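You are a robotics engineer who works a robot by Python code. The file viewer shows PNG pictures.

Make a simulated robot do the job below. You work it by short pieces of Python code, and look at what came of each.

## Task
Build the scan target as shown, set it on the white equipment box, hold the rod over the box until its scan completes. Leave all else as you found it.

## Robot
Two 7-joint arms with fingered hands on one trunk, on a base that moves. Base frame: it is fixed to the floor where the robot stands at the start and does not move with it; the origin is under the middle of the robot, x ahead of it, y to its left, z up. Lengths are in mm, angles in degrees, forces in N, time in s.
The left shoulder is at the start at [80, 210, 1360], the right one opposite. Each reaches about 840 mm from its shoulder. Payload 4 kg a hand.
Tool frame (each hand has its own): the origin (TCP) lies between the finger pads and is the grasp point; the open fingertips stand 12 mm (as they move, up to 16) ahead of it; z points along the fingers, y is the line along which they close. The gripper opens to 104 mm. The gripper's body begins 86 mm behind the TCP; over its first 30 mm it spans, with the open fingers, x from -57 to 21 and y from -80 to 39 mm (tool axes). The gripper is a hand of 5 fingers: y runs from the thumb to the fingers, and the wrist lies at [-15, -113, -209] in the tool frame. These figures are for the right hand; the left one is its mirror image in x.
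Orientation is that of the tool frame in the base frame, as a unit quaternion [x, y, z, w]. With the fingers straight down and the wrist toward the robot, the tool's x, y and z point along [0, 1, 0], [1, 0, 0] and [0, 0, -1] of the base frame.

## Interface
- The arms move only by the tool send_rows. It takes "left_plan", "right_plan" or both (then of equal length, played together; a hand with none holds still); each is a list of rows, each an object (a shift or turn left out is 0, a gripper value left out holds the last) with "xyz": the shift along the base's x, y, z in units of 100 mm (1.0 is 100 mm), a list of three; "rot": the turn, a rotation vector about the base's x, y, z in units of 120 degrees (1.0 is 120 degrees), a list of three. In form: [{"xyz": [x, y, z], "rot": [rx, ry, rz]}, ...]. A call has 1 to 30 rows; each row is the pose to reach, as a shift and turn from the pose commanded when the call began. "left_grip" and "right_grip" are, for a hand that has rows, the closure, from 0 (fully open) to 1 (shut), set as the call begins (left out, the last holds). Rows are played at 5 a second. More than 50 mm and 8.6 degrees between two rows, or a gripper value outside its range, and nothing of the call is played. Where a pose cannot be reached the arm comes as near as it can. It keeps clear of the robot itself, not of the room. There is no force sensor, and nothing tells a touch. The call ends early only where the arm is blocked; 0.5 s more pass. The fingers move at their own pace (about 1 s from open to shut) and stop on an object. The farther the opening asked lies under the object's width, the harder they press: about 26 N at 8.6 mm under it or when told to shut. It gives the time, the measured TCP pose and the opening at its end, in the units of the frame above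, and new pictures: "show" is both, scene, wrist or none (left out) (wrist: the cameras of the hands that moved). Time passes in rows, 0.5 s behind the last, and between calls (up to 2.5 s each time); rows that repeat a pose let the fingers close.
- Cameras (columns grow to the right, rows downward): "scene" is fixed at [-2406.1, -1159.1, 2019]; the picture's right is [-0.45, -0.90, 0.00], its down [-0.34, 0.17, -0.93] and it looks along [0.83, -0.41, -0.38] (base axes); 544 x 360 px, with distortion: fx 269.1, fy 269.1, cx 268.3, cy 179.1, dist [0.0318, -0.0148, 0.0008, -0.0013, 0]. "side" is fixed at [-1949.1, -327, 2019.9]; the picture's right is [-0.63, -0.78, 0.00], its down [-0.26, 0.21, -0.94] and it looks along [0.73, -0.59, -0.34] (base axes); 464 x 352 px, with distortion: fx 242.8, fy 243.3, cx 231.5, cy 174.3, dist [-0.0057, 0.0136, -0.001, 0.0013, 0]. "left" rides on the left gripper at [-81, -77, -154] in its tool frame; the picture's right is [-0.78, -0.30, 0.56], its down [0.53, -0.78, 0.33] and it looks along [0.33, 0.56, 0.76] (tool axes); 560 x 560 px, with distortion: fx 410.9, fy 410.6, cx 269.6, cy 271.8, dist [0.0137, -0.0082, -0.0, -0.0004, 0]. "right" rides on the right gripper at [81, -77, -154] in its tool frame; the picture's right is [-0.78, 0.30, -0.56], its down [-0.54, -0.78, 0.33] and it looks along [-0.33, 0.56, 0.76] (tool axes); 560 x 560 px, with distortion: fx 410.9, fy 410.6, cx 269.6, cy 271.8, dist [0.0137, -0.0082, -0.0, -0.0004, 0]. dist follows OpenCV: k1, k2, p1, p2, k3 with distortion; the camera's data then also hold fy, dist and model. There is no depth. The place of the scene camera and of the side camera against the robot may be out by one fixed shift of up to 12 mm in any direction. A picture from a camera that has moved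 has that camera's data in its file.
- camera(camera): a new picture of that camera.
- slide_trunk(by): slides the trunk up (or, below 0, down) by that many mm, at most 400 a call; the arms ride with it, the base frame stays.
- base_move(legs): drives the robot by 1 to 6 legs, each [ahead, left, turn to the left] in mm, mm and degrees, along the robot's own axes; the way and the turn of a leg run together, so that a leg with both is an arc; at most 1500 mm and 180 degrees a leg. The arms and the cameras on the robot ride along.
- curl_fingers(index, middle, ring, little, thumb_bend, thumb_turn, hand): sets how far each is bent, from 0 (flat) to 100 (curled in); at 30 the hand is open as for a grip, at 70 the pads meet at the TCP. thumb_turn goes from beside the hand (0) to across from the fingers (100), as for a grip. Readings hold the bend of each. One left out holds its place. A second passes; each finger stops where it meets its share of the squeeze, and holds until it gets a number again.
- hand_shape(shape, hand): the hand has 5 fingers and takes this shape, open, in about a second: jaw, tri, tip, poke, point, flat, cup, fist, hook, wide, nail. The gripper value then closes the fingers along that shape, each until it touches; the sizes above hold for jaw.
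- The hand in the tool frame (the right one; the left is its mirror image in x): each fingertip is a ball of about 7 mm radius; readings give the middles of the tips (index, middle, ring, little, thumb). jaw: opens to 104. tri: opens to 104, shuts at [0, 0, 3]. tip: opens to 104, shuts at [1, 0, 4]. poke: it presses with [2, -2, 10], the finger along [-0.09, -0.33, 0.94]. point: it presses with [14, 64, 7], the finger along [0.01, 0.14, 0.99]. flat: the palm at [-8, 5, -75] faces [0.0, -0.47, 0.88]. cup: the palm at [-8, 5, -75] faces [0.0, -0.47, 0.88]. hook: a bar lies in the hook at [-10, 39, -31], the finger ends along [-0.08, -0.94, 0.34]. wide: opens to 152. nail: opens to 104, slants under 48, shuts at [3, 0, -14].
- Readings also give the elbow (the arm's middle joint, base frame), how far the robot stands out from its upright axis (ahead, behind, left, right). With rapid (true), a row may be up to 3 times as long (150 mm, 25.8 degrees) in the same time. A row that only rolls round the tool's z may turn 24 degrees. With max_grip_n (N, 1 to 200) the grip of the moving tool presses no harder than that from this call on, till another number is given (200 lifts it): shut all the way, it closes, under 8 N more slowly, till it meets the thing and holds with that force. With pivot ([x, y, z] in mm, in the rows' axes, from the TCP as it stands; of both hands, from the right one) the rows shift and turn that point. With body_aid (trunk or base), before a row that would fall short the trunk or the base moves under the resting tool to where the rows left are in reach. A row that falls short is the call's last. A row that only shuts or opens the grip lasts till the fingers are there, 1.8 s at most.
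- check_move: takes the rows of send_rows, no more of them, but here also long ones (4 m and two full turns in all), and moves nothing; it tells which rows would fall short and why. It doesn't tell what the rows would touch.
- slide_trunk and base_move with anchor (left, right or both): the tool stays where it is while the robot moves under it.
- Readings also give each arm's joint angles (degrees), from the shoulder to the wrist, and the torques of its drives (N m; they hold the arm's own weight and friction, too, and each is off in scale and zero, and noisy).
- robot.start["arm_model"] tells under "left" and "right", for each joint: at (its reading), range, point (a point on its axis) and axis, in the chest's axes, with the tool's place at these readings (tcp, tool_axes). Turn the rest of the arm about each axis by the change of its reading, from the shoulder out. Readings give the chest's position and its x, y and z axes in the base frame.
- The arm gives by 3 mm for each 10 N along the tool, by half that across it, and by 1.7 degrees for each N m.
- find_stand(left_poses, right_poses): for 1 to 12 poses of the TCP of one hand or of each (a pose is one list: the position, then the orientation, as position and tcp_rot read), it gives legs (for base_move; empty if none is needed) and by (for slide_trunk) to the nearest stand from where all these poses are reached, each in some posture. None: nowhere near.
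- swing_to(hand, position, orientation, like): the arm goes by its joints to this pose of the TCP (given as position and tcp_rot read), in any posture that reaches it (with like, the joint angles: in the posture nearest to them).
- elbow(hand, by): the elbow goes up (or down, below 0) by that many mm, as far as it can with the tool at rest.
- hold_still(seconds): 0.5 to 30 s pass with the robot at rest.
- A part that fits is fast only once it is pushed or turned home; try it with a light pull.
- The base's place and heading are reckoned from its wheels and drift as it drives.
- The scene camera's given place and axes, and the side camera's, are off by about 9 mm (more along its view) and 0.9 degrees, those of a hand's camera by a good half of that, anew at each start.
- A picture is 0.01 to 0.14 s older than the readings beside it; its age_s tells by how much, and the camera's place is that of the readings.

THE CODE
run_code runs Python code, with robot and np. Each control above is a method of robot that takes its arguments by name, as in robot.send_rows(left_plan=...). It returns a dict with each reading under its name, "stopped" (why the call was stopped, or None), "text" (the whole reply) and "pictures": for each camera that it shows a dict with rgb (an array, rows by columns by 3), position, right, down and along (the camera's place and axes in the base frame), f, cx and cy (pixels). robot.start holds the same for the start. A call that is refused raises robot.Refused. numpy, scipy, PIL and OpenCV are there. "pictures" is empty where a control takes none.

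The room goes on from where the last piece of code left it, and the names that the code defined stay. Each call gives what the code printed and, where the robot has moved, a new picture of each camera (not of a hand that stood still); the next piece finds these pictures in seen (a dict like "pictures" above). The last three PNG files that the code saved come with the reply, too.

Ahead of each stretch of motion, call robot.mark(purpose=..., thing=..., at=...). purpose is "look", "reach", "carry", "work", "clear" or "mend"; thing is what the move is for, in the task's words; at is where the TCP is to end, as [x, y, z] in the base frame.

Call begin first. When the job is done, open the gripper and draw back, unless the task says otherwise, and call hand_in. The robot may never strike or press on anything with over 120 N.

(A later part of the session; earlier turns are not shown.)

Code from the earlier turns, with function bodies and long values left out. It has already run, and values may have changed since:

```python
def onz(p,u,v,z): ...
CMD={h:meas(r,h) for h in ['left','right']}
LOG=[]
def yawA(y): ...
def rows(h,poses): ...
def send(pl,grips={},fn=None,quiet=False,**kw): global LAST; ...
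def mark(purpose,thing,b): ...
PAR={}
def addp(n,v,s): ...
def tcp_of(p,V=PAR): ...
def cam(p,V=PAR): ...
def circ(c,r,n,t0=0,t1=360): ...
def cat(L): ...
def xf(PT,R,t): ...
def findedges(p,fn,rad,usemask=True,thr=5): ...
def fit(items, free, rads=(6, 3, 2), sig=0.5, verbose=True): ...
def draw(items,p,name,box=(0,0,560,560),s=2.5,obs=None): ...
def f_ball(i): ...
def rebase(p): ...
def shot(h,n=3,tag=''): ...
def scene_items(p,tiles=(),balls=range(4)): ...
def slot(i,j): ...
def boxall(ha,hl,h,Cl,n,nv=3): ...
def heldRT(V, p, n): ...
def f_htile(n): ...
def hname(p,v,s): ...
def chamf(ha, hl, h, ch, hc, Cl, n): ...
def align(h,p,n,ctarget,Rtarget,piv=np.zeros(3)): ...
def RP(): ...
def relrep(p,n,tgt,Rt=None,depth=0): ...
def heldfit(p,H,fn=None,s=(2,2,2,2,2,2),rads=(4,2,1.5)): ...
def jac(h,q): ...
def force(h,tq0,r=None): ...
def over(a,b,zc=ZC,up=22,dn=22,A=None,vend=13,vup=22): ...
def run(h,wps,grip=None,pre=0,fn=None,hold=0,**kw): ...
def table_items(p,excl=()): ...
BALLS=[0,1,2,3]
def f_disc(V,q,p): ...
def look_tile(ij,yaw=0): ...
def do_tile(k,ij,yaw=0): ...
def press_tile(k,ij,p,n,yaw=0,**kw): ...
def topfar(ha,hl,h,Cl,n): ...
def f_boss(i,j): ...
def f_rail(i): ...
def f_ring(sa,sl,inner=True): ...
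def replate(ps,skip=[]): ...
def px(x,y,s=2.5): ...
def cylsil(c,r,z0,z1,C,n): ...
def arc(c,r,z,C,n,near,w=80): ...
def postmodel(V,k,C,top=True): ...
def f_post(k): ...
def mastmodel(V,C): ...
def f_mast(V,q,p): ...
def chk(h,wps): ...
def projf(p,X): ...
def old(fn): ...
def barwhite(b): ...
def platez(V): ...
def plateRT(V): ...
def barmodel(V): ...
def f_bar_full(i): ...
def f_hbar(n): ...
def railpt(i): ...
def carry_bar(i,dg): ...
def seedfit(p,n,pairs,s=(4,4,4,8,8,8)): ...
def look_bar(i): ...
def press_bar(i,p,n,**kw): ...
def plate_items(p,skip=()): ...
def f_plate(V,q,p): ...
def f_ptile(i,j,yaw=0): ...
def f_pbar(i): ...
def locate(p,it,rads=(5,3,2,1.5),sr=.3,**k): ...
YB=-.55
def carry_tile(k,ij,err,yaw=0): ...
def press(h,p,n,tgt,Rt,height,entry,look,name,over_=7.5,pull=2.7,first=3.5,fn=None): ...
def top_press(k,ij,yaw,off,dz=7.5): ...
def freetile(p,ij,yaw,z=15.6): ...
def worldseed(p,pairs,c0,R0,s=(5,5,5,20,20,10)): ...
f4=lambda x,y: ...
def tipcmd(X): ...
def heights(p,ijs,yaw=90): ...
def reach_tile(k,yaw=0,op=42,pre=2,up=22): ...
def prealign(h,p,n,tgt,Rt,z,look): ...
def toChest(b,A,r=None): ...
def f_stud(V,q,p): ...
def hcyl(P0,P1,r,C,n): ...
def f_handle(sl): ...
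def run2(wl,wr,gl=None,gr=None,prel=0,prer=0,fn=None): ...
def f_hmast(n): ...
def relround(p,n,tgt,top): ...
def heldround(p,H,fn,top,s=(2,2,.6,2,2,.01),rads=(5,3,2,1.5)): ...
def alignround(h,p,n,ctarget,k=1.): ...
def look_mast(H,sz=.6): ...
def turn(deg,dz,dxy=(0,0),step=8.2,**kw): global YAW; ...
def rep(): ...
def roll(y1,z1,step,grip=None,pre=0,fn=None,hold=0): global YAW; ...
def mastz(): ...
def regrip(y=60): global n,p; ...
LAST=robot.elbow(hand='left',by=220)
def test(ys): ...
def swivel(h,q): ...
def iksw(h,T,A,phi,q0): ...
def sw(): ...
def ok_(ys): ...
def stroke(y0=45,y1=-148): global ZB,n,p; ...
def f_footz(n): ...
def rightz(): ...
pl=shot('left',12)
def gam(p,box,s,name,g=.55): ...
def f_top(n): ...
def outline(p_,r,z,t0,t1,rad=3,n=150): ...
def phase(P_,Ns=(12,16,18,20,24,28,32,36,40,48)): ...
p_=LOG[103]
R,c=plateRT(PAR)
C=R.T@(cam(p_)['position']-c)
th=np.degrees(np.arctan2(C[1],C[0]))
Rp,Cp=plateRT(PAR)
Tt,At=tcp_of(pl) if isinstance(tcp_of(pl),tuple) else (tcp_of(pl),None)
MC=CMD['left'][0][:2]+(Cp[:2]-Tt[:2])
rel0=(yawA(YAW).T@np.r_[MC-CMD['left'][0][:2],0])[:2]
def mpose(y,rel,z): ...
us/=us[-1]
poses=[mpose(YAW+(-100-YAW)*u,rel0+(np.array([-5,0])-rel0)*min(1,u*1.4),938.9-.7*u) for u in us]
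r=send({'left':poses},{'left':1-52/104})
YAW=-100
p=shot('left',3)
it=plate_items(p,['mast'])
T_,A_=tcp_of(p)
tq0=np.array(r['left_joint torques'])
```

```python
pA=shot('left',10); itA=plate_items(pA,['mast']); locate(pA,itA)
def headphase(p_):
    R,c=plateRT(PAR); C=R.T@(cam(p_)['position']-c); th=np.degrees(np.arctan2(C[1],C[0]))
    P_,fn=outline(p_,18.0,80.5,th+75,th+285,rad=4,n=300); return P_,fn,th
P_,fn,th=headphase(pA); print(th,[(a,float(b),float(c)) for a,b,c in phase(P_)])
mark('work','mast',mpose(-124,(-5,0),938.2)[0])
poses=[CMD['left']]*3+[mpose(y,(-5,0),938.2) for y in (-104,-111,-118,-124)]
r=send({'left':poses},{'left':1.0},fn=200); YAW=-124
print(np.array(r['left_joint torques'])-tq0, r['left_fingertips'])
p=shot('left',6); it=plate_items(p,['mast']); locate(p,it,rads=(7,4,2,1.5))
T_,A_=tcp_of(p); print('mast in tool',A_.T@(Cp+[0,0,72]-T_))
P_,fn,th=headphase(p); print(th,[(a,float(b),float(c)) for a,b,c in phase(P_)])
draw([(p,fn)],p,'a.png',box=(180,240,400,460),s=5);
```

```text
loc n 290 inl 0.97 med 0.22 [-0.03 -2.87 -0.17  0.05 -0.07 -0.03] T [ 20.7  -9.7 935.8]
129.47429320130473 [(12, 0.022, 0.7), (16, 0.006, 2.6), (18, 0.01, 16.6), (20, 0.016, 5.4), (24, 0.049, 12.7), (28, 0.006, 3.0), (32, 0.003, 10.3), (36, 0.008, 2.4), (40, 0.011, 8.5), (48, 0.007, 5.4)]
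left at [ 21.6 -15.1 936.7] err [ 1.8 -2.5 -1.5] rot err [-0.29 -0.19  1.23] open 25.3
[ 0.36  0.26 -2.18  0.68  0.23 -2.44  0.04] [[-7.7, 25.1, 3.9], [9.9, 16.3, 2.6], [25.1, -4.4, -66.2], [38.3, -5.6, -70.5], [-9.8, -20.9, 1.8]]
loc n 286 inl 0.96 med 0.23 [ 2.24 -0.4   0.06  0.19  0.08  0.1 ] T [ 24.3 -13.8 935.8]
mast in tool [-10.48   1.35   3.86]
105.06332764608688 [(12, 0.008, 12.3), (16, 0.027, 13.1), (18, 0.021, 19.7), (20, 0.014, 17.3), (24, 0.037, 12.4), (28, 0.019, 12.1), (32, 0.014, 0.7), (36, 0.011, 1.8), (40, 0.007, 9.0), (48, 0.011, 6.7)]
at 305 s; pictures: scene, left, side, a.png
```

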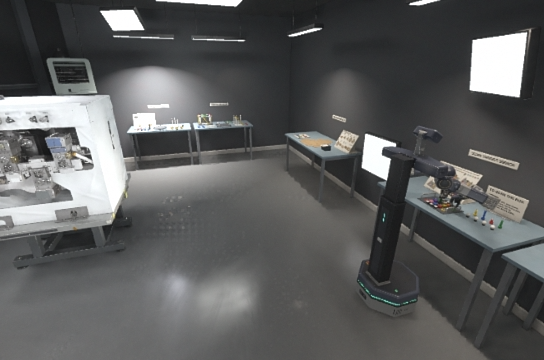

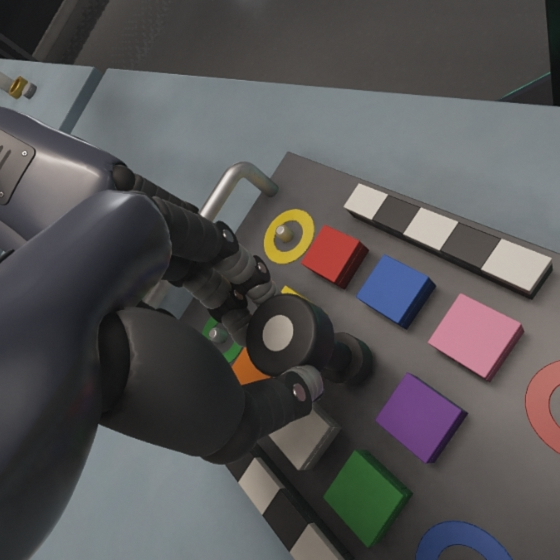

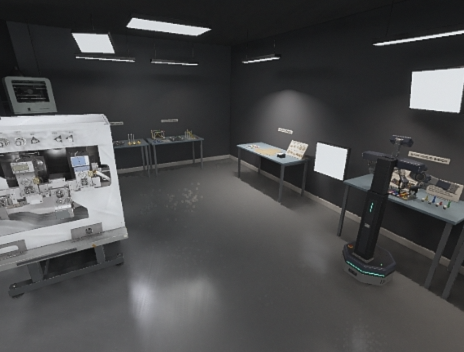

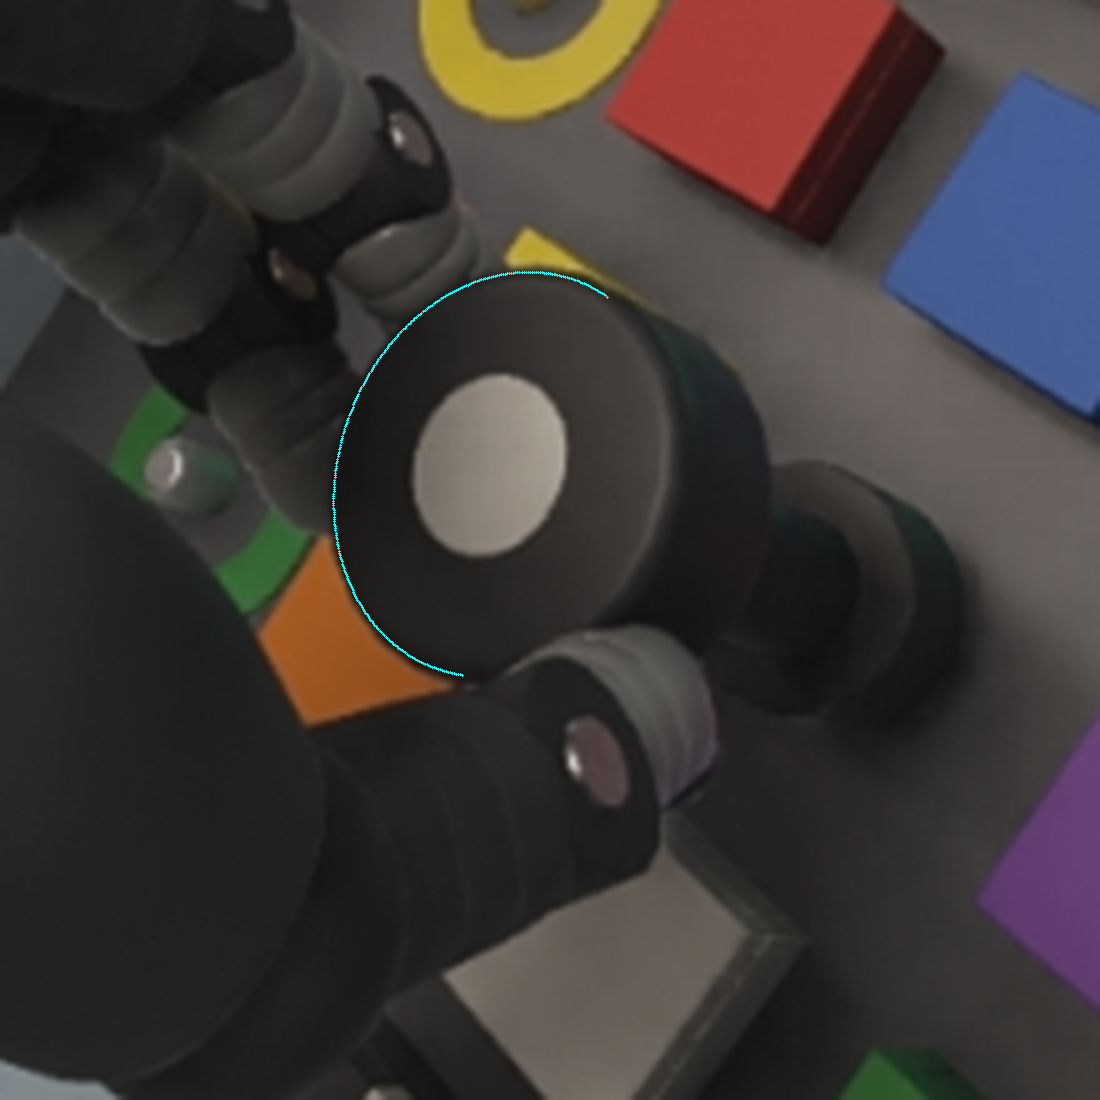

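```python
pB=p
cur=PAR['plate'].copy()
for i in (91,92,93,96,100,103,pA['id'],pB['id']):
    p_=LOG[i]
    PAR['plate']=cur.copy() if i>=98 else np.array([-4.63,-7.76,-.24,8.03])
    P_,fn,th=headphase(p_); print(i,round(th),[(a,float(b),float(c)) for a,b,c in phase(P_,(24,))])
PAR['plate']=cur
pr=shot('right',4); it=plate_items(pr,['mast']); locate(pr,it); addp('mz',[6.5],3); fit([(pr,f_top('mz'))],['mz'],rads=(3,1.5),verbose=False); print(PAR['mz'])
J=jac('left',LAST['left_joint angles']); print(J.shape)
```

```text
91 79 [(24, 0.04, 7.9)]
92 79 [(24, 0.039, 10.7)]
93 79 [(24, 0.043, 14.2)]
96 81 [(24, 0.098, 14.9)]
100 94 [(24, 0.069, 13.2)]
103 93 [(24, 0.116, 12.9)]
105 129 [(24, 0.049, 12.7)]
106 105 [(24, 0.037, 12.4)]
loc n 299 inl 0.89 med 0.2 [ 3.66  1.55 -0.34  0.   -0.16  0.23] T [  -0.8 -147.   904. ]
[6.02]
(6, 7)
at 305 s; pictures: none, as the robot has not moved
```

```python
zt=PAR['zt'][0]
mark('clear','mast',(-10,310,985))
# let go first (short), then travel
L0=CMD['left'][0]; R0=CMD['right'][0]
bp=np.r_[PAR['pp_blue'],zt]
OFR=np.array([-1.5,1.8,.8])
wl=[(L0+[0,0,32],yawA(-116),16),(L0+[-5,60,60],yawA(-106)),((-10,310,985),yawA(-90),45)]
wr=[(R0+[0,0,35],None,18),(R0+[25,-28,66],yawA(70)),(bp-OFR+[0,0,116],yawA(YB)),(bp-OFR+[0,0,72],None,20)]
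print(chk('left',wl)); print(chk('right',wr))
print(run2.late)
```

```text
Traceback (most recent call last):
  File "code92", line 9, in <module>
    print(chk('left',wl)); print(chk('right',wr))
          ~~~^^^^^^^^^^^
  File "code35", line 35, in chk
    rws=rows(h,[(np.array(a,float),b) for a,b in wps]); print(robot.check_move(**{h+'_plan':rws})['text'])
                                          ^^^
ValueError: too many values to unpack (expected 2)
at 305 s; pictures: none, as the robot has not moved
```

```python
def chk2(h,wps):
    A=CMD[h][1]; L=[]
    for w_ in wps:
        A=A if w_[1] is None else w_[1]; L.append((np.array(w_[0],float),A))
    t=robot.check_move(**{h+'_plan':rows(h,L)})['text']; print(h,t[:400]); return t
chk2('left',wl); chk2('right',wr+[(bp+[0,0,29],None)])
Rp,Cp=plateRT(PAR)
RING={'blue':(1,1),'green':(1,-1),'red':(-1,1),'yellow':(-1,-1)}
def ringpos(k): R,c=plateRT(PAR); return c+R@np.array([RING[k][0]*PAR['pd'][3],RING[k][1]*PAR['pd'][2],0])
chk2('right',[(ringpos('blue')+[0,0,100],yawA(0)),(ringpos('blue')+[0,0,25],None),(ringpos('red')+[0,0,25],None)]);
```

```text
left every row is in reach
left fingertips at the last pose, as now bent (base frame): [[-892.0, -3516.0, 980.0], [-886.0, -3535.0, 981.0], [-869.0, -3553.0, 1050.0], [-870.0, -3565.0, 1054.0], [-847.0, -3522.0, 982.0]]
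right every row is in reach
right fingertips at the last pose, as now bent (base frame): [[-1492.0, -3572.0, 878.0], [-1511.0, -3567.0, 877.0], [-1522.0, -3550.0, 946.0], [-1534.0, -3547.0, 951.0], [-1497.0, -3549.0, 878.0]]
right right hand would fall short: row 1 (row 1: the arm would meet the other arm; short by 6.0 mm and 2.0 degrees; another posture of the arm reaches the last pose; with body_aid the robot looks for a place from which the rows are in reach)
right fingertips at the last pose, as now bent (base frame): [[-1074.0, -3491.0, 883.0], [-1093.0, -3487.0, 882.0], [-1104.0, -3470.0, 951.0], [-1116.0, -3467.0, 95
at 305 s; pictures: scene, side
```

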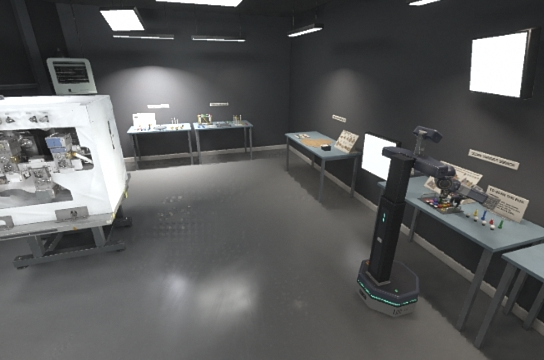

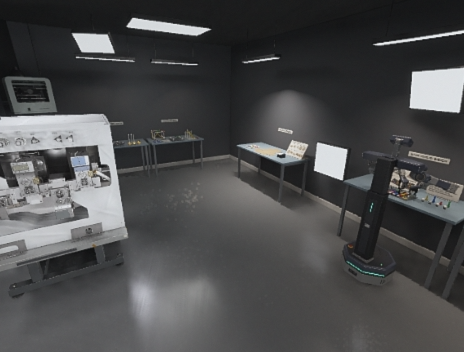

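```python
run2.late=None
mark('reach','blue post',bp+[0,0,29])
r=run2(wl,wr,gl=1-56/104,gr=1-38/104,prel=2,prer=2,fn=200)
p=shot('right',4); pl=shot('left',4)
POSTS=['yellow','blue','red','green']
def tab(p,posts=None,balls=None): return [(p,f_ball(i)) for i in (BALLS if balls is None else balls)]+[(p,f_post(k)) for k in (POSTS if posts is None else posts)]
it=tab(p)+plate_items(p); locate(p,it); draw(it,p,'a.png',s=2)
itl=plate_items(pl); locate(pl,itl); draw(itl,pl,'b.png',s=2);
```

```text
left at [-12.4 310.7 983.2] err [-2.4  0.7 -1.8] rot err [-0.26  0.22  0.06] open 56.7
right at [ 133.  -305.1  923.3] err [-1.3  1.2  1.2] rot err [-0.36  0.2   0.08] open 38.1
loc n 150 inl 0.95 med 0.2 [-1.94 -1.13  0.88 -0.1  -0.17 -0.05] T [ 132.  -305.5  923.4]
loc n 362 inl 0.92 med 0.17 [ 1.95  0.08 -0.98  0.13  0.01  0.27] T [ -9.2 310.8 981.9]
at 311 s; pictures: scene, right, left, side, a.png, b.png
```

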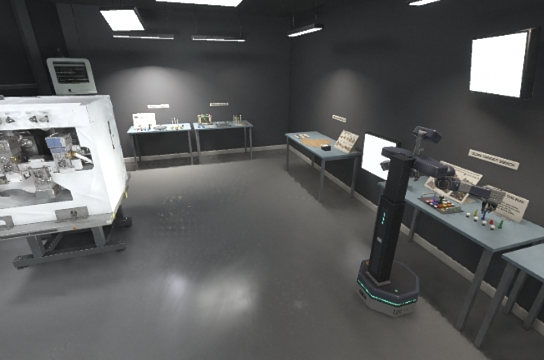

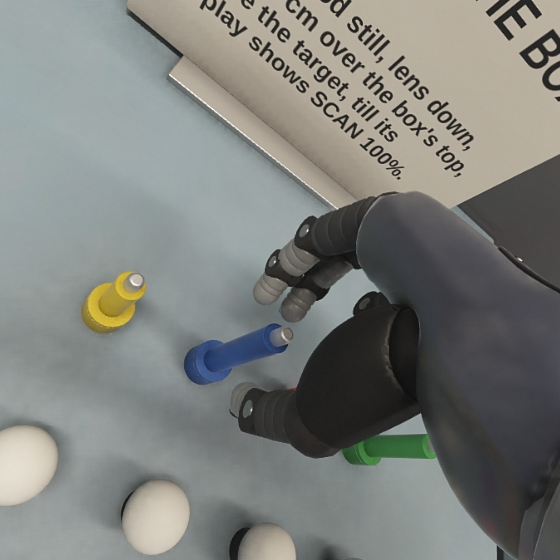

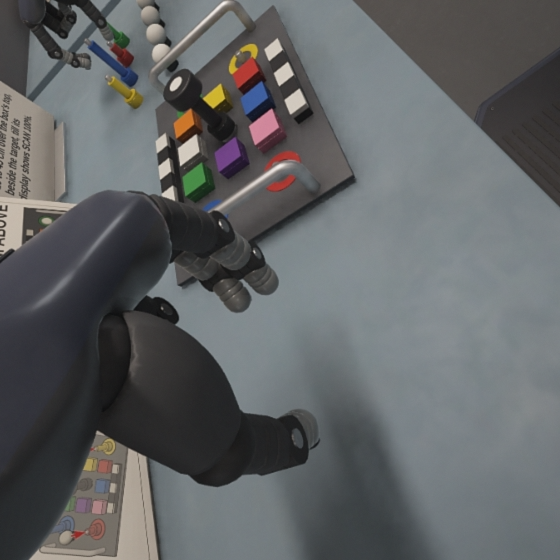

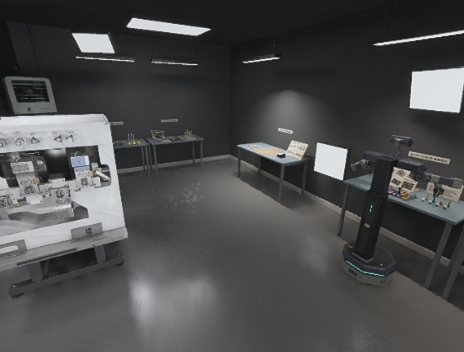

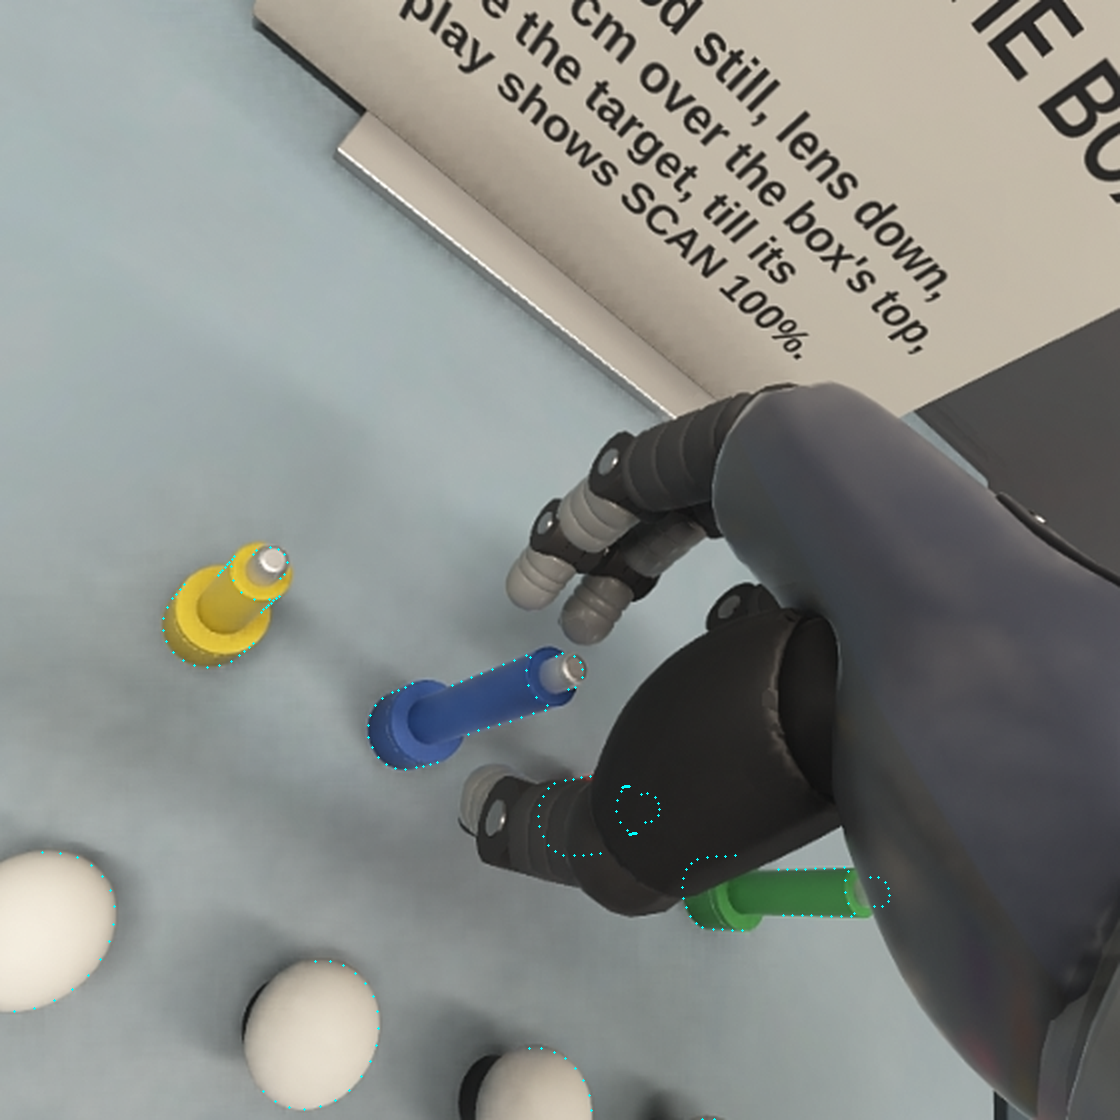

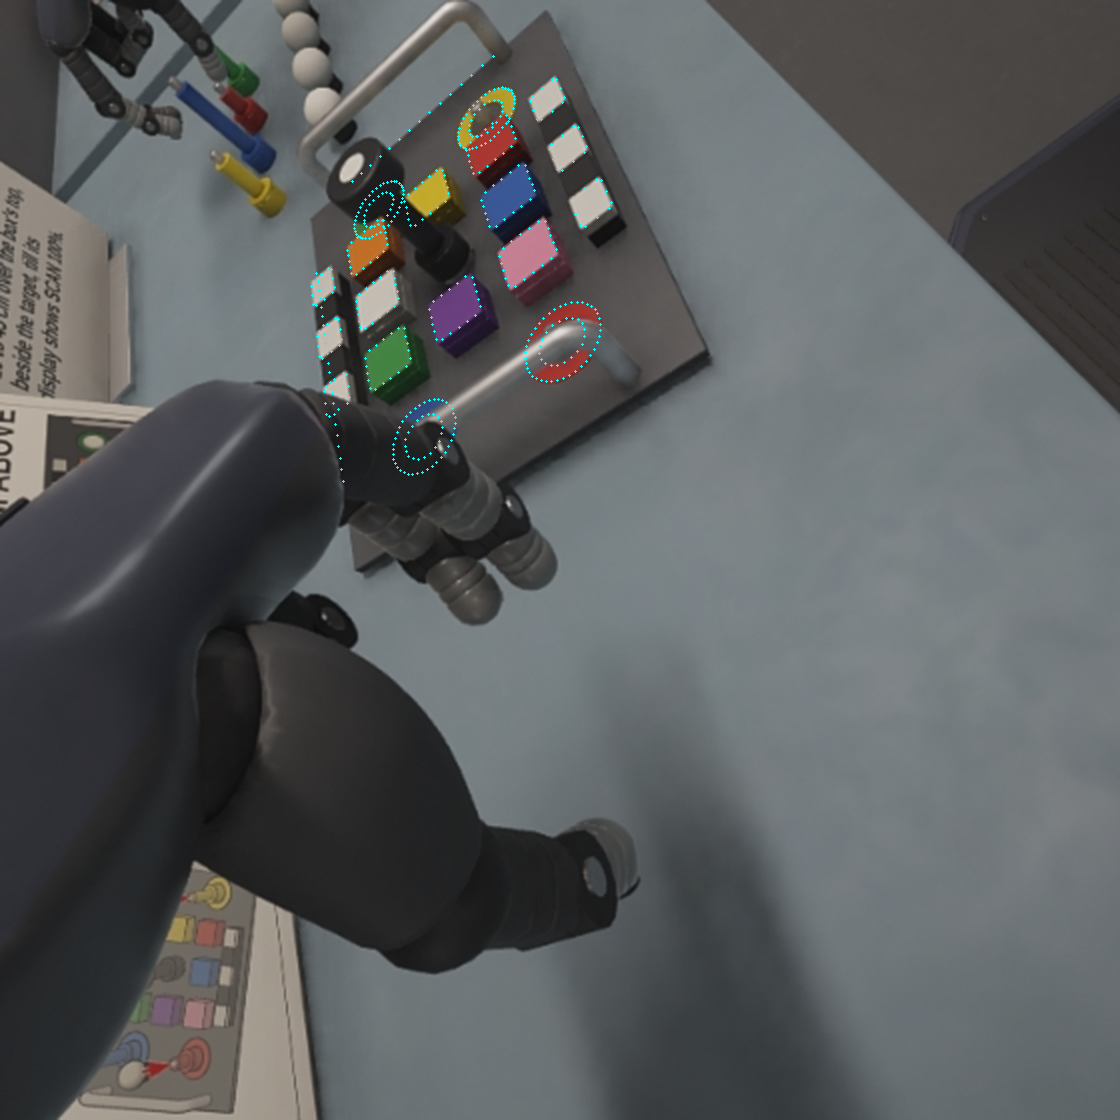

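```python
def hpostmodel(V,k,C):
    d=V['post']; h=V['ph_'+k][0]; o=(0,0)
    return cat([arc(o,d[0],0,C,18,True),cylsil(o,d[0],1,d[1]-1,C,5),cylsil(o,d[2],d[1]+10,h-1,C,12),cylsil(o,d[3],h+4,h+d[4],C,2),arc(o,d[3]-.5,h+d[4],C,4,False,60)])
def f_hpost(k):
    def g(n):
        def f(V,q,p):
            R,c=heldRT(V,p,n); return xf(hpostmodel(V,k,R.T@(q['position']-c)),R,c)
        return f
    return g
GZ=29.5
def pickpost(k,p,gz=GZ,zc=None):
    b=np.r_[PAR['pp_'+k],zt]; off=tcp_of(p)[0]-p['cmd']
    g=b+[0,.8,gz]-off
    mark('reach',k+' post',g)
    run('right',[(g,None,16)],quiet=True)
    r=send({'right':[CMD['right']]},{'right':1.0},quiet=True); print('open',r['right_opening'],r['right_fingertips'])
    return g,off
g,off=pickpost('blue',p)
pg=shot('right',3); it=tab(pg,['yellow']); locate(pg,it)
H=np.r_[np.r_[PAR['pp_blue'],zt]-tcp_of(pg)[0],0,0,0]
n,ih=heldround(pg,H,f_hpost('blue'),80,s=(2,2,.3,1.5,1.5,.01)); relround(pg,n,np.r_[PAR['pp_blue'],zt],80)
draw(it+ih,pg,'a.png',box=(140,220,420,500),s=4);
```

```text
open 6.0 [[9.0, 7.4, 4.4], [-8.7, 11.3, 4.0], [-24.3, -7.3, -54.8], [-35.6, -9.4, -62.0], [-0.1, -13.9, 3.5]]
loc n 77 inl 0.96 med 0.25 [-1.35 -1.42 -0.43 -0.08 -0.16 -0.21] T [ 132.7 -304.5  881. ]
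held n 49 inl 0.88
bottom rel [-0.9  -0.25  0.02] top xy [-2.05  1.06] tilt [-0.8  0.9] | tcp-cmd [-2.5 -0.1  1.9] in hand [ -0.8   0.1 -30.1  -0.5  -0.8   0. ]
at 314 s; pictures: scene, right, side, a.png
```

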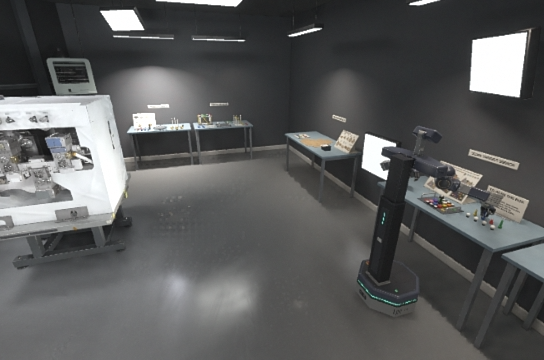

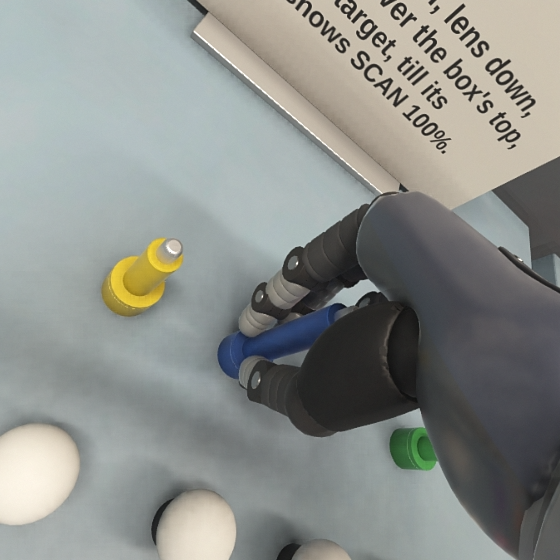

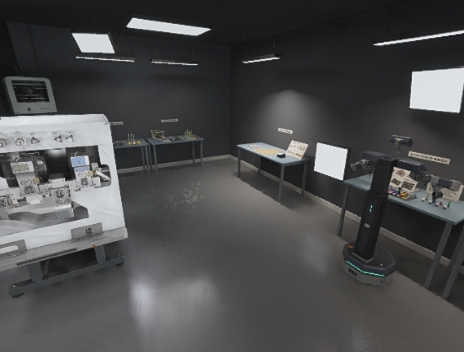

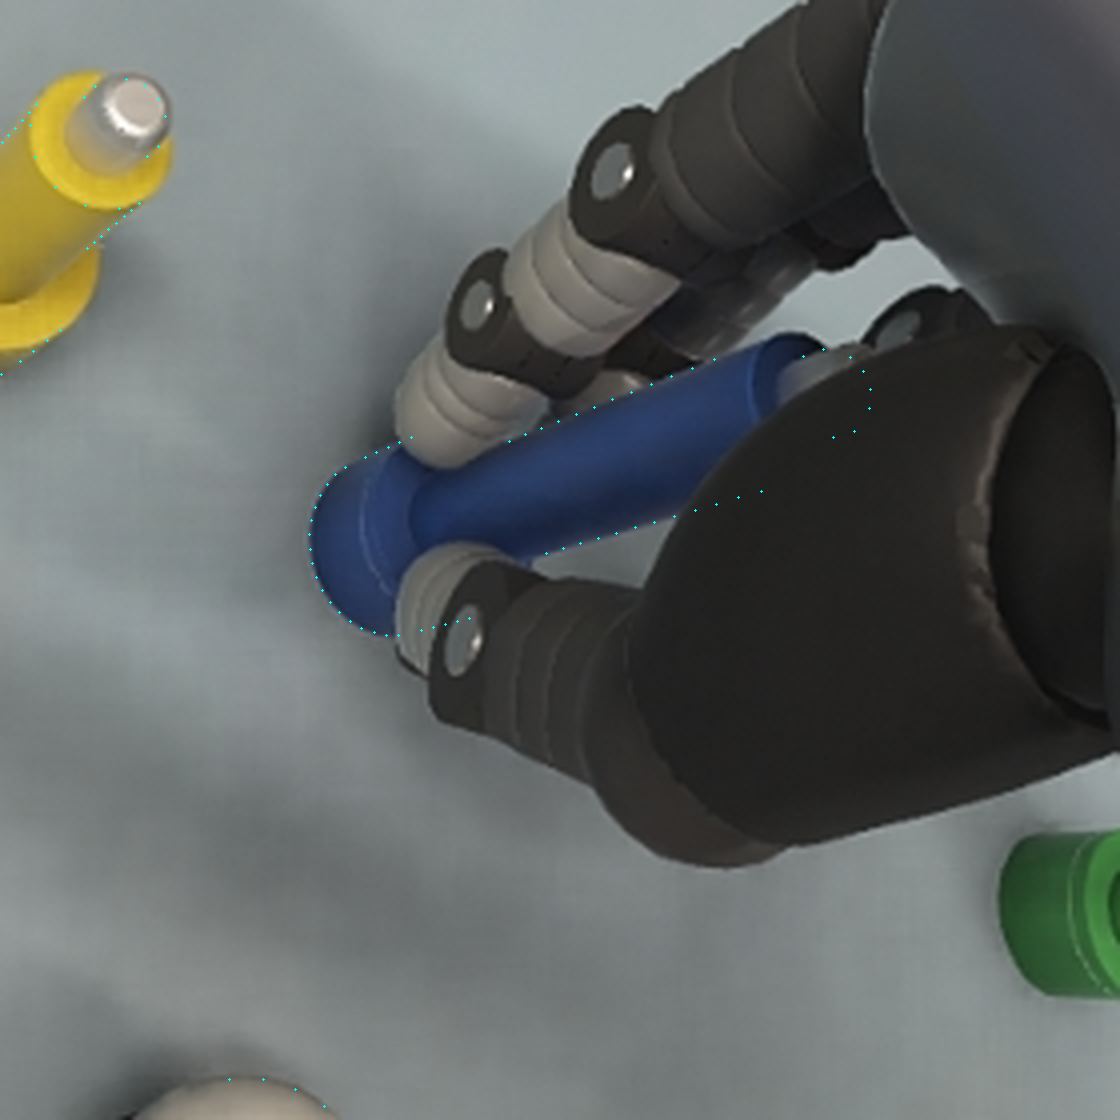

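```python
def f_pin(k):
    def f(V,q,p):
        R,c=plateRT(V); d=V['pd']; o=(RING[k][0]*d[3],RING[k][1]*d[2]); C=R.T@(q['position']-c); e=V['pin']
        return xf(cat([cylsil(o,e[0],0,e[1]-3,C,4),circ((o[0],o[1],e[1]),e[2],10)]),R,c)
    return f
def f_ppost(k,n=None):
    def f(V,q,p):
        R,c=plateRT(V); d=V['pd']; c=c+R@np.array([RING[k][0]*d[3],RING[k][1]*d[2],V[n or 'pz_'+k][0]])
        return xf(postmodel(V,k,R.T@(q['position']-c)),R,c)
    return f
def lookpost(k,H,sz=.5,navg=3):
    p=shot('right',navg); it=plate_items(p); locate(p,it,rads=(5,3,2,1.5))
    n,ih=heldround(p,H,f_hpost(k),80,s=(1.5,1.5,sz,2.5,2.5,.01)); relround(p,n,ringpos(k),PAR['ph_'+k][0]); lookpost.d=it+ih; return p,n
def carrypost(k,n,hb=22,zc=953):
    tgt=ringpos(k)+[0,0,hb]-PAR[n][:3]-np.array([-1.5,1.8,1.0])
    mark('carry',k+' post',tgt)
    return run('right',over(CMD['right'][0],tgt,zc=zc,up=40,dn=18,A=yawA(YB)),quiet=True)
carrypost('blue',n)
p,n=lookpost('blue',PAR[n])
pl=shot('left',3)
draw(lookpost.d,p,'a.png',s=2);
```

```text
loc n 147 inl 0.95 med 0.16 [ 4.78 -0.09 -0.3   0.09 -0.14  0.28] T [ 74.3  85.1 912.4]
held n 43 inl 0.81
bottom rel [ 5.82  1.34 22.48] top xy [3.57 3.32] tilt [-1.6  1.4] | tcp-cmd [3.  3.1 1.5] in hand [  0.4   0.2 -30.1  -1.3  -1.3  -0. ]
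at 318 s; pictures: scene, right, side, a.png
```

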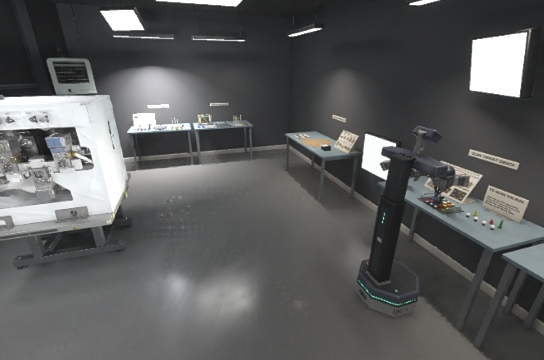

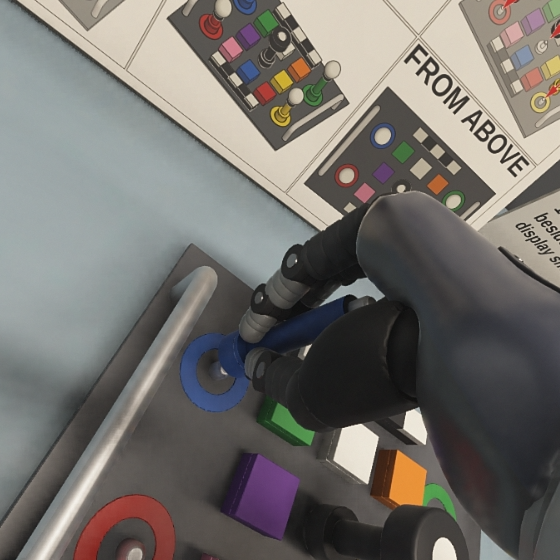

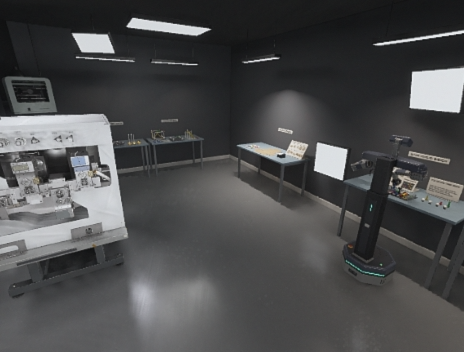

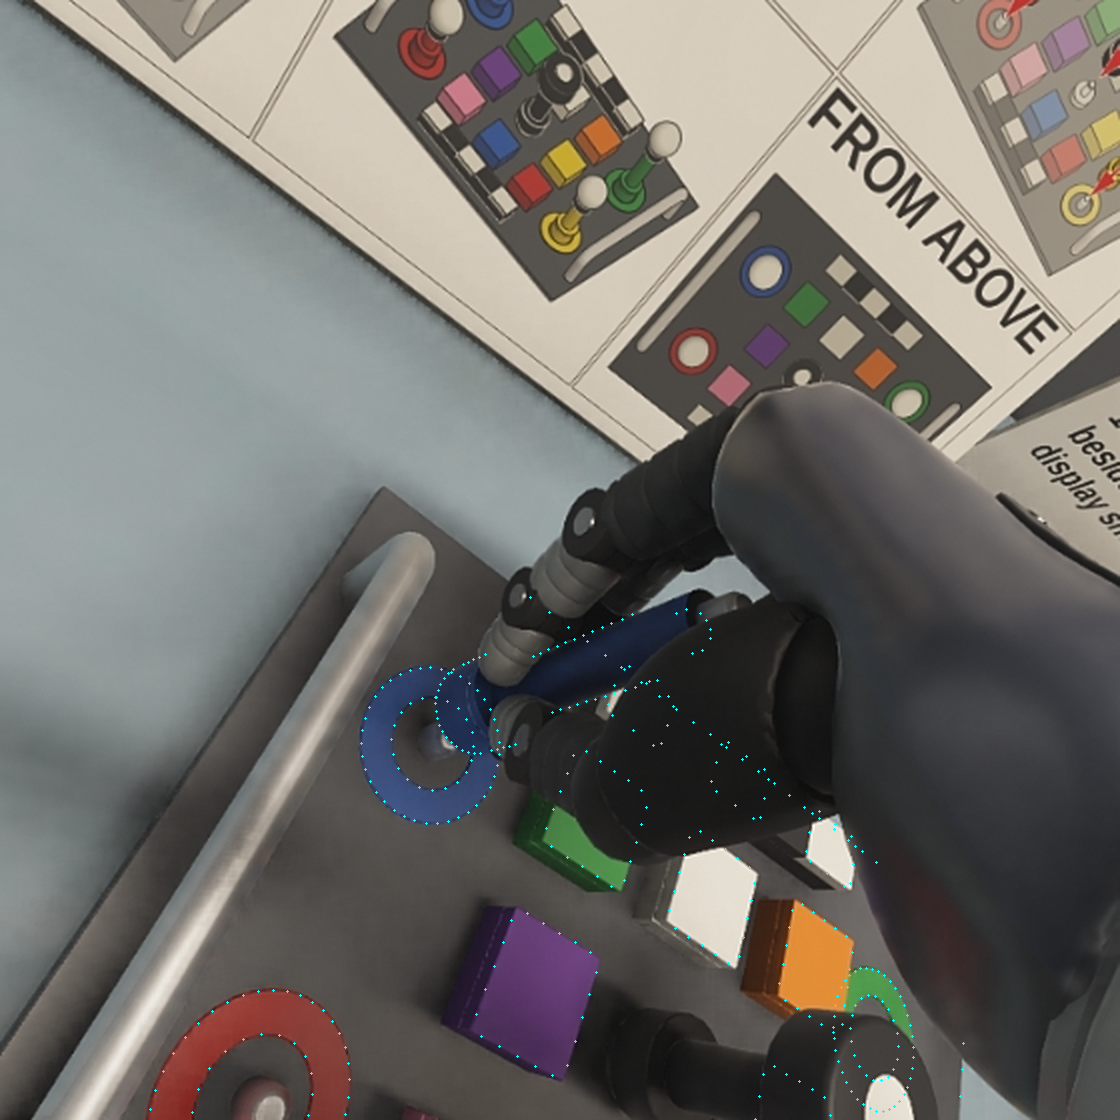

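```python
p=shot('right',8); it=plate_items(p); locate(p,it)
gam(p,(200,270,400,410),6,'a.png',g=.6); gam(pl,(150,120,330,290),6,'b.png',g=.6)
print(p['tips'])
```

```text
loc n 151 inl 0.93 med 0.16 [ 4.78 -0.1  -0.33  0.09 -0.15  0.28] T [ 74.3  85.1 912.4]
[[  8.8   4.7   3.1]
 [ -6.7  10.7   3.7]
 [-25.4  -3.9 -64.7]
 [-36.6  -5.  -70.8]
 [ -1.  -10.6   2.1]]
at 318 s; pictures: a.png, b.png
```

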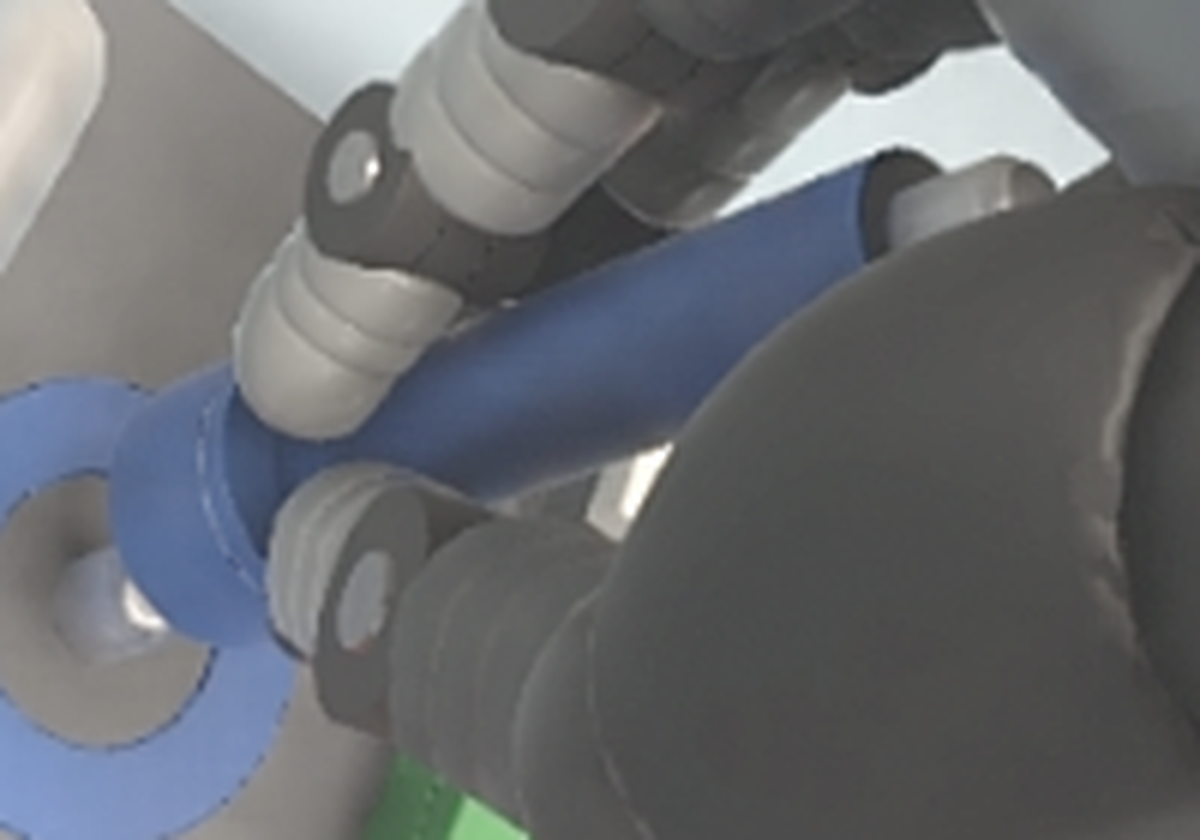

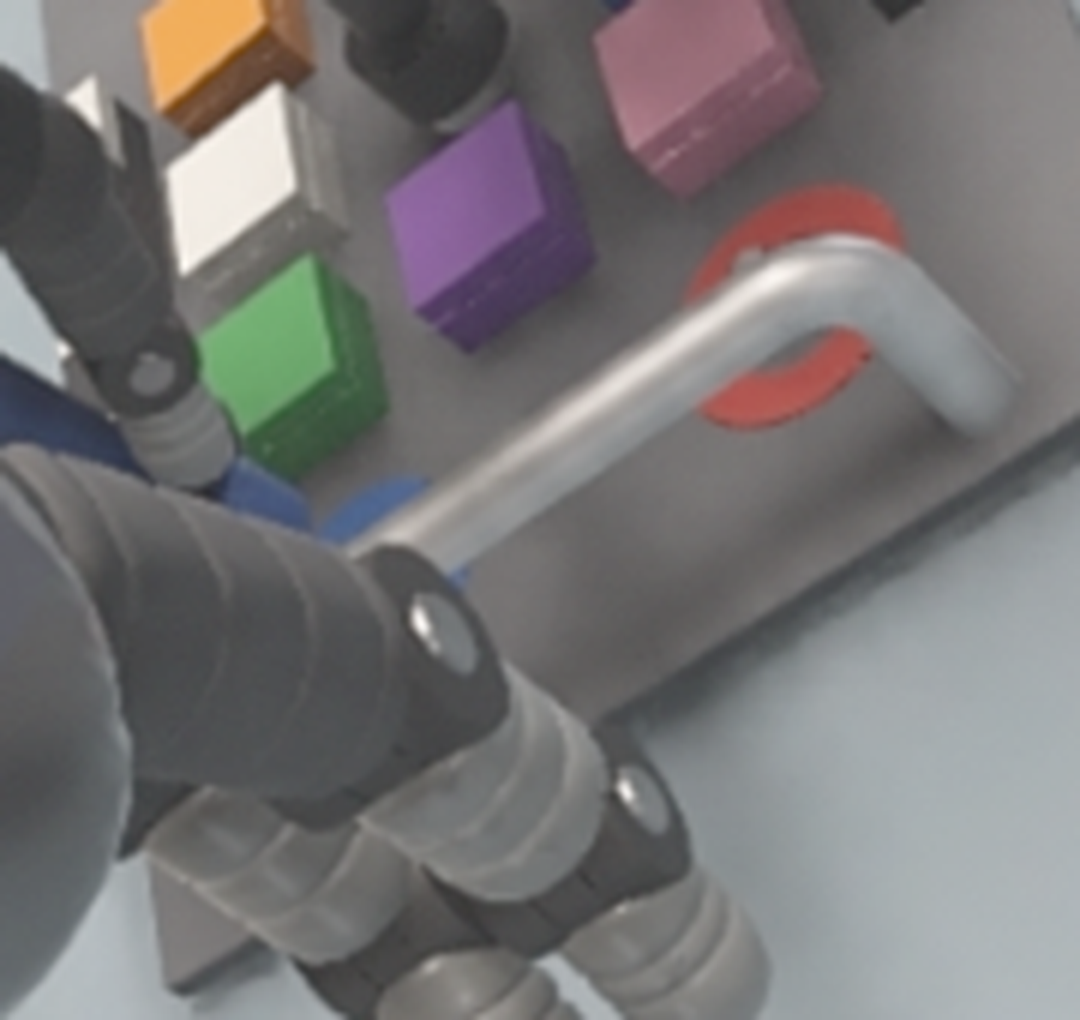

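```python
def hpostmodel(V,k,C):
    d=V['post']; h=V['ph_'+k][0]; o=(0,0)
    return cat([arc(o,d[0],0,C,20,True),cylsil(o,d[0],1,d[1]-1,C,5),arc(o,d[0],d[1],C,10,True,50),cylsil(o,d[2],d[1]+10,h-1,C,12),circ((0,0,h),d[2],16),cylsil(o,d[3],h+3,h+d[4]-2,C,3)])
def score(items,tol=.7):
    s=0;N=0
    for it_ in items:
        o=findedges(it_[0],it_[1],1.5,*it_[2:])
        if o is None: continue
        q=cam(o['p']); r_=((projf(q,o['fn'](PAR,q,o['p'])[0][o['idx']])-o['e'])*o['n']).sum(1); s+=np.exp(-.5*(r_/tol*1.5)**2).sum(); N+=o['N']
    return s,N
def multifit(p,H,fn,seeds,s):
    best=[]
    for d in seeds:
        n=hname(p,np.array(H)+d,list(s)); ih=[(p,fn(n),False)]
        try: fit(ih,[n],rads=(4,3,2,1.5),verbose=False,sig=.4)
        except Exception as e: continue
        best.append((score(ih)[0],PAR[n].copy()))
    best.sort(key=lambda x:-x[0])
    for b in best[:4]: print(round(b[0],1),b[1].round(2))
    PAR[n]=best[0][1]; return n,ih
seeds=[np.array([0,0,0,rx,ry,0.]) for rx in (-4,0,4,8) for ry in (-4,0,4,8)]
n,ih=multifit(p,[-1,-1,-30,0,0,0],f_hpost('blue'),seeds,(2,2,1.5,4,4,.01))
fit(ih,[n],rads=(1.5,),sig=.4)
relround(p,n,ringpos('blue'),79)
draw(ih,p,'a.png',box=(200,270,400,410),s=6);
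```

```text
46.7 [ -0.6    0.93 -29.04   2.75   3.22  -0.  ]
43.3 [ -1.13   1.4  -28.49   5.06   5.68  -0.  ]
40.1 [  0.31  -0.62 -31.11  -1.45  -0.62   0.  ]
38.9 [ -0.52   0.06 -30.91   1.37   8.68  -0.  ]
n 62 med 0.23 inl 0.89
   h113 [ -0.48   0.91 -29.25   2.85   3.24   0.  ] +- [0.21 0.21 0.62 0.24 0.27 0.01]
bottom rel [ 4.93  2.03 23.27] top xy [ 8.92 -1.77] tilt [ 2.9 -2.8] | tcp-cmd [3.  3.  1.5] in hand [ -0.5   0.9 -29.3   2.9   3.2   0. ]
at 318 s; pictures: a.png
```

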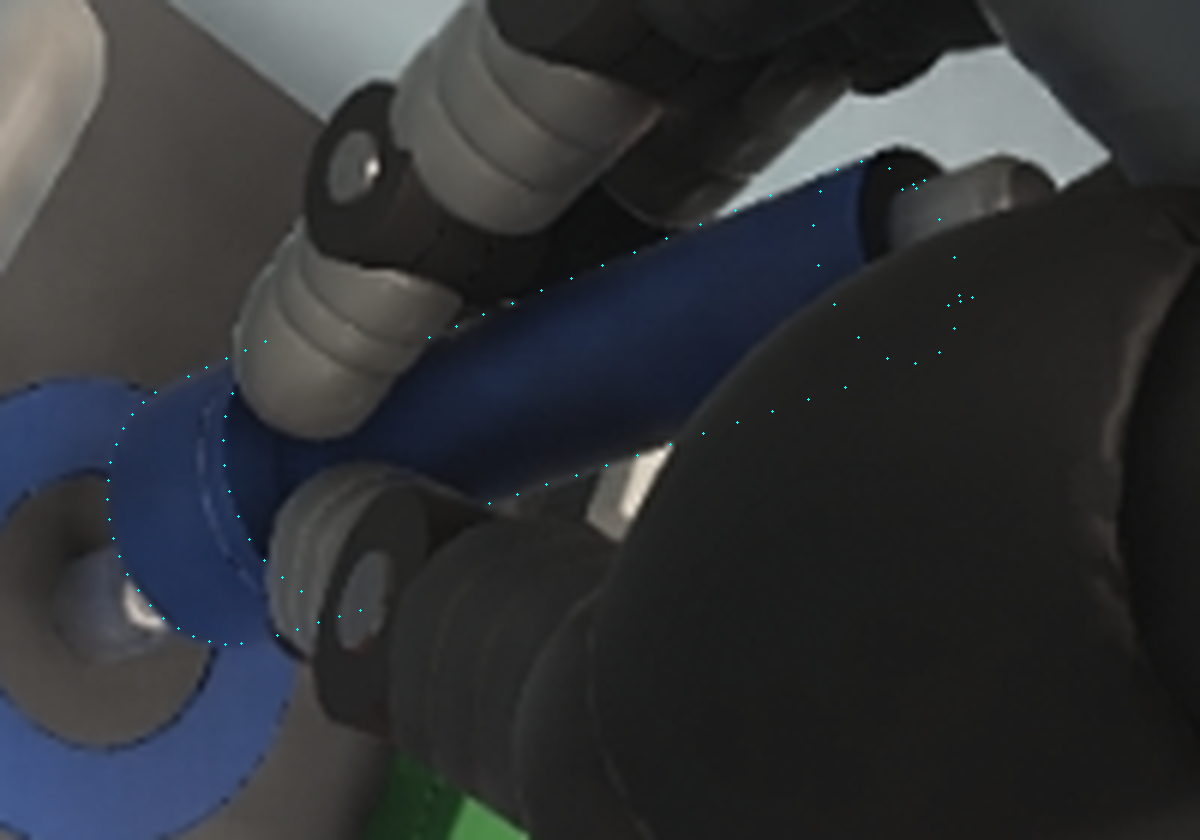

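```python
seeds=[np.array([0,0,0,t,t+.5,0.])+[-.15*t,.15*t,0,0,0,0] for t in (5,6,7,8,9,10,12)]
n,ih=multifit(p,[-.1,.4,-29,0,0,0],f_hpost('blue'),seeds,(2,2,1.5,4,4,.01))
fit(ih,[n],rads=(1.5,),sig=.4)
relround(p,n,ringpos('blue'),79)
draw(ih,p,'a.png',box=(200,270,400,410),s=6);
R_,c_=heldRT(PAR,p,n); T_,A_=tcp_of(p)
for t in p['tips'][[0,1,3-1,4]]:
    X=R_.T@(T_+A_@t-c_); print(X.round(1),np.hypot(*X[:2]).round(1))
print('top in tool',A_.T@(c_+R_[:,2]*86-T_))
```

```text
43.6 [ -1.4    1.69 -27.65   4.78   5.34   0.  ]
43.0 [ -1.44   1.73 -27.51   4.74   5.28   0.  ]
41.8 [ -1.38   1.72 -27.69   5.04   5.5    0.  ]
37.0 [ -1.74   2.09 -27.79   8.03   8.83   0.  ]
n 58 med 0.21 inl 0.86
   h113 [ -1.43   1.68 -27.63   4.77   5.35   0.  ] +- [0.22 0.24 0.68 0.24 0.29 0.01]
bottom rel [ 3.98  2.82 24.88] top xy [10.85 -3.64] tilt [ 5.  -4.7] | tcp-cmd [3.  3.  1.5] in hand [ -1.4   1.7 -27.6   4.8   5.4   0. ]
[ 3.8  9.2 24.3] 9.9
[ 9.8 -6.3 25.6] 11.7
[-11.2 -19.3  93.6] 22.3
[-11.5  -0.6  24.7] 11.5
top in tool [ -5.46   6.58 -57.7 ]
at 318 s; pictures: a.png
```

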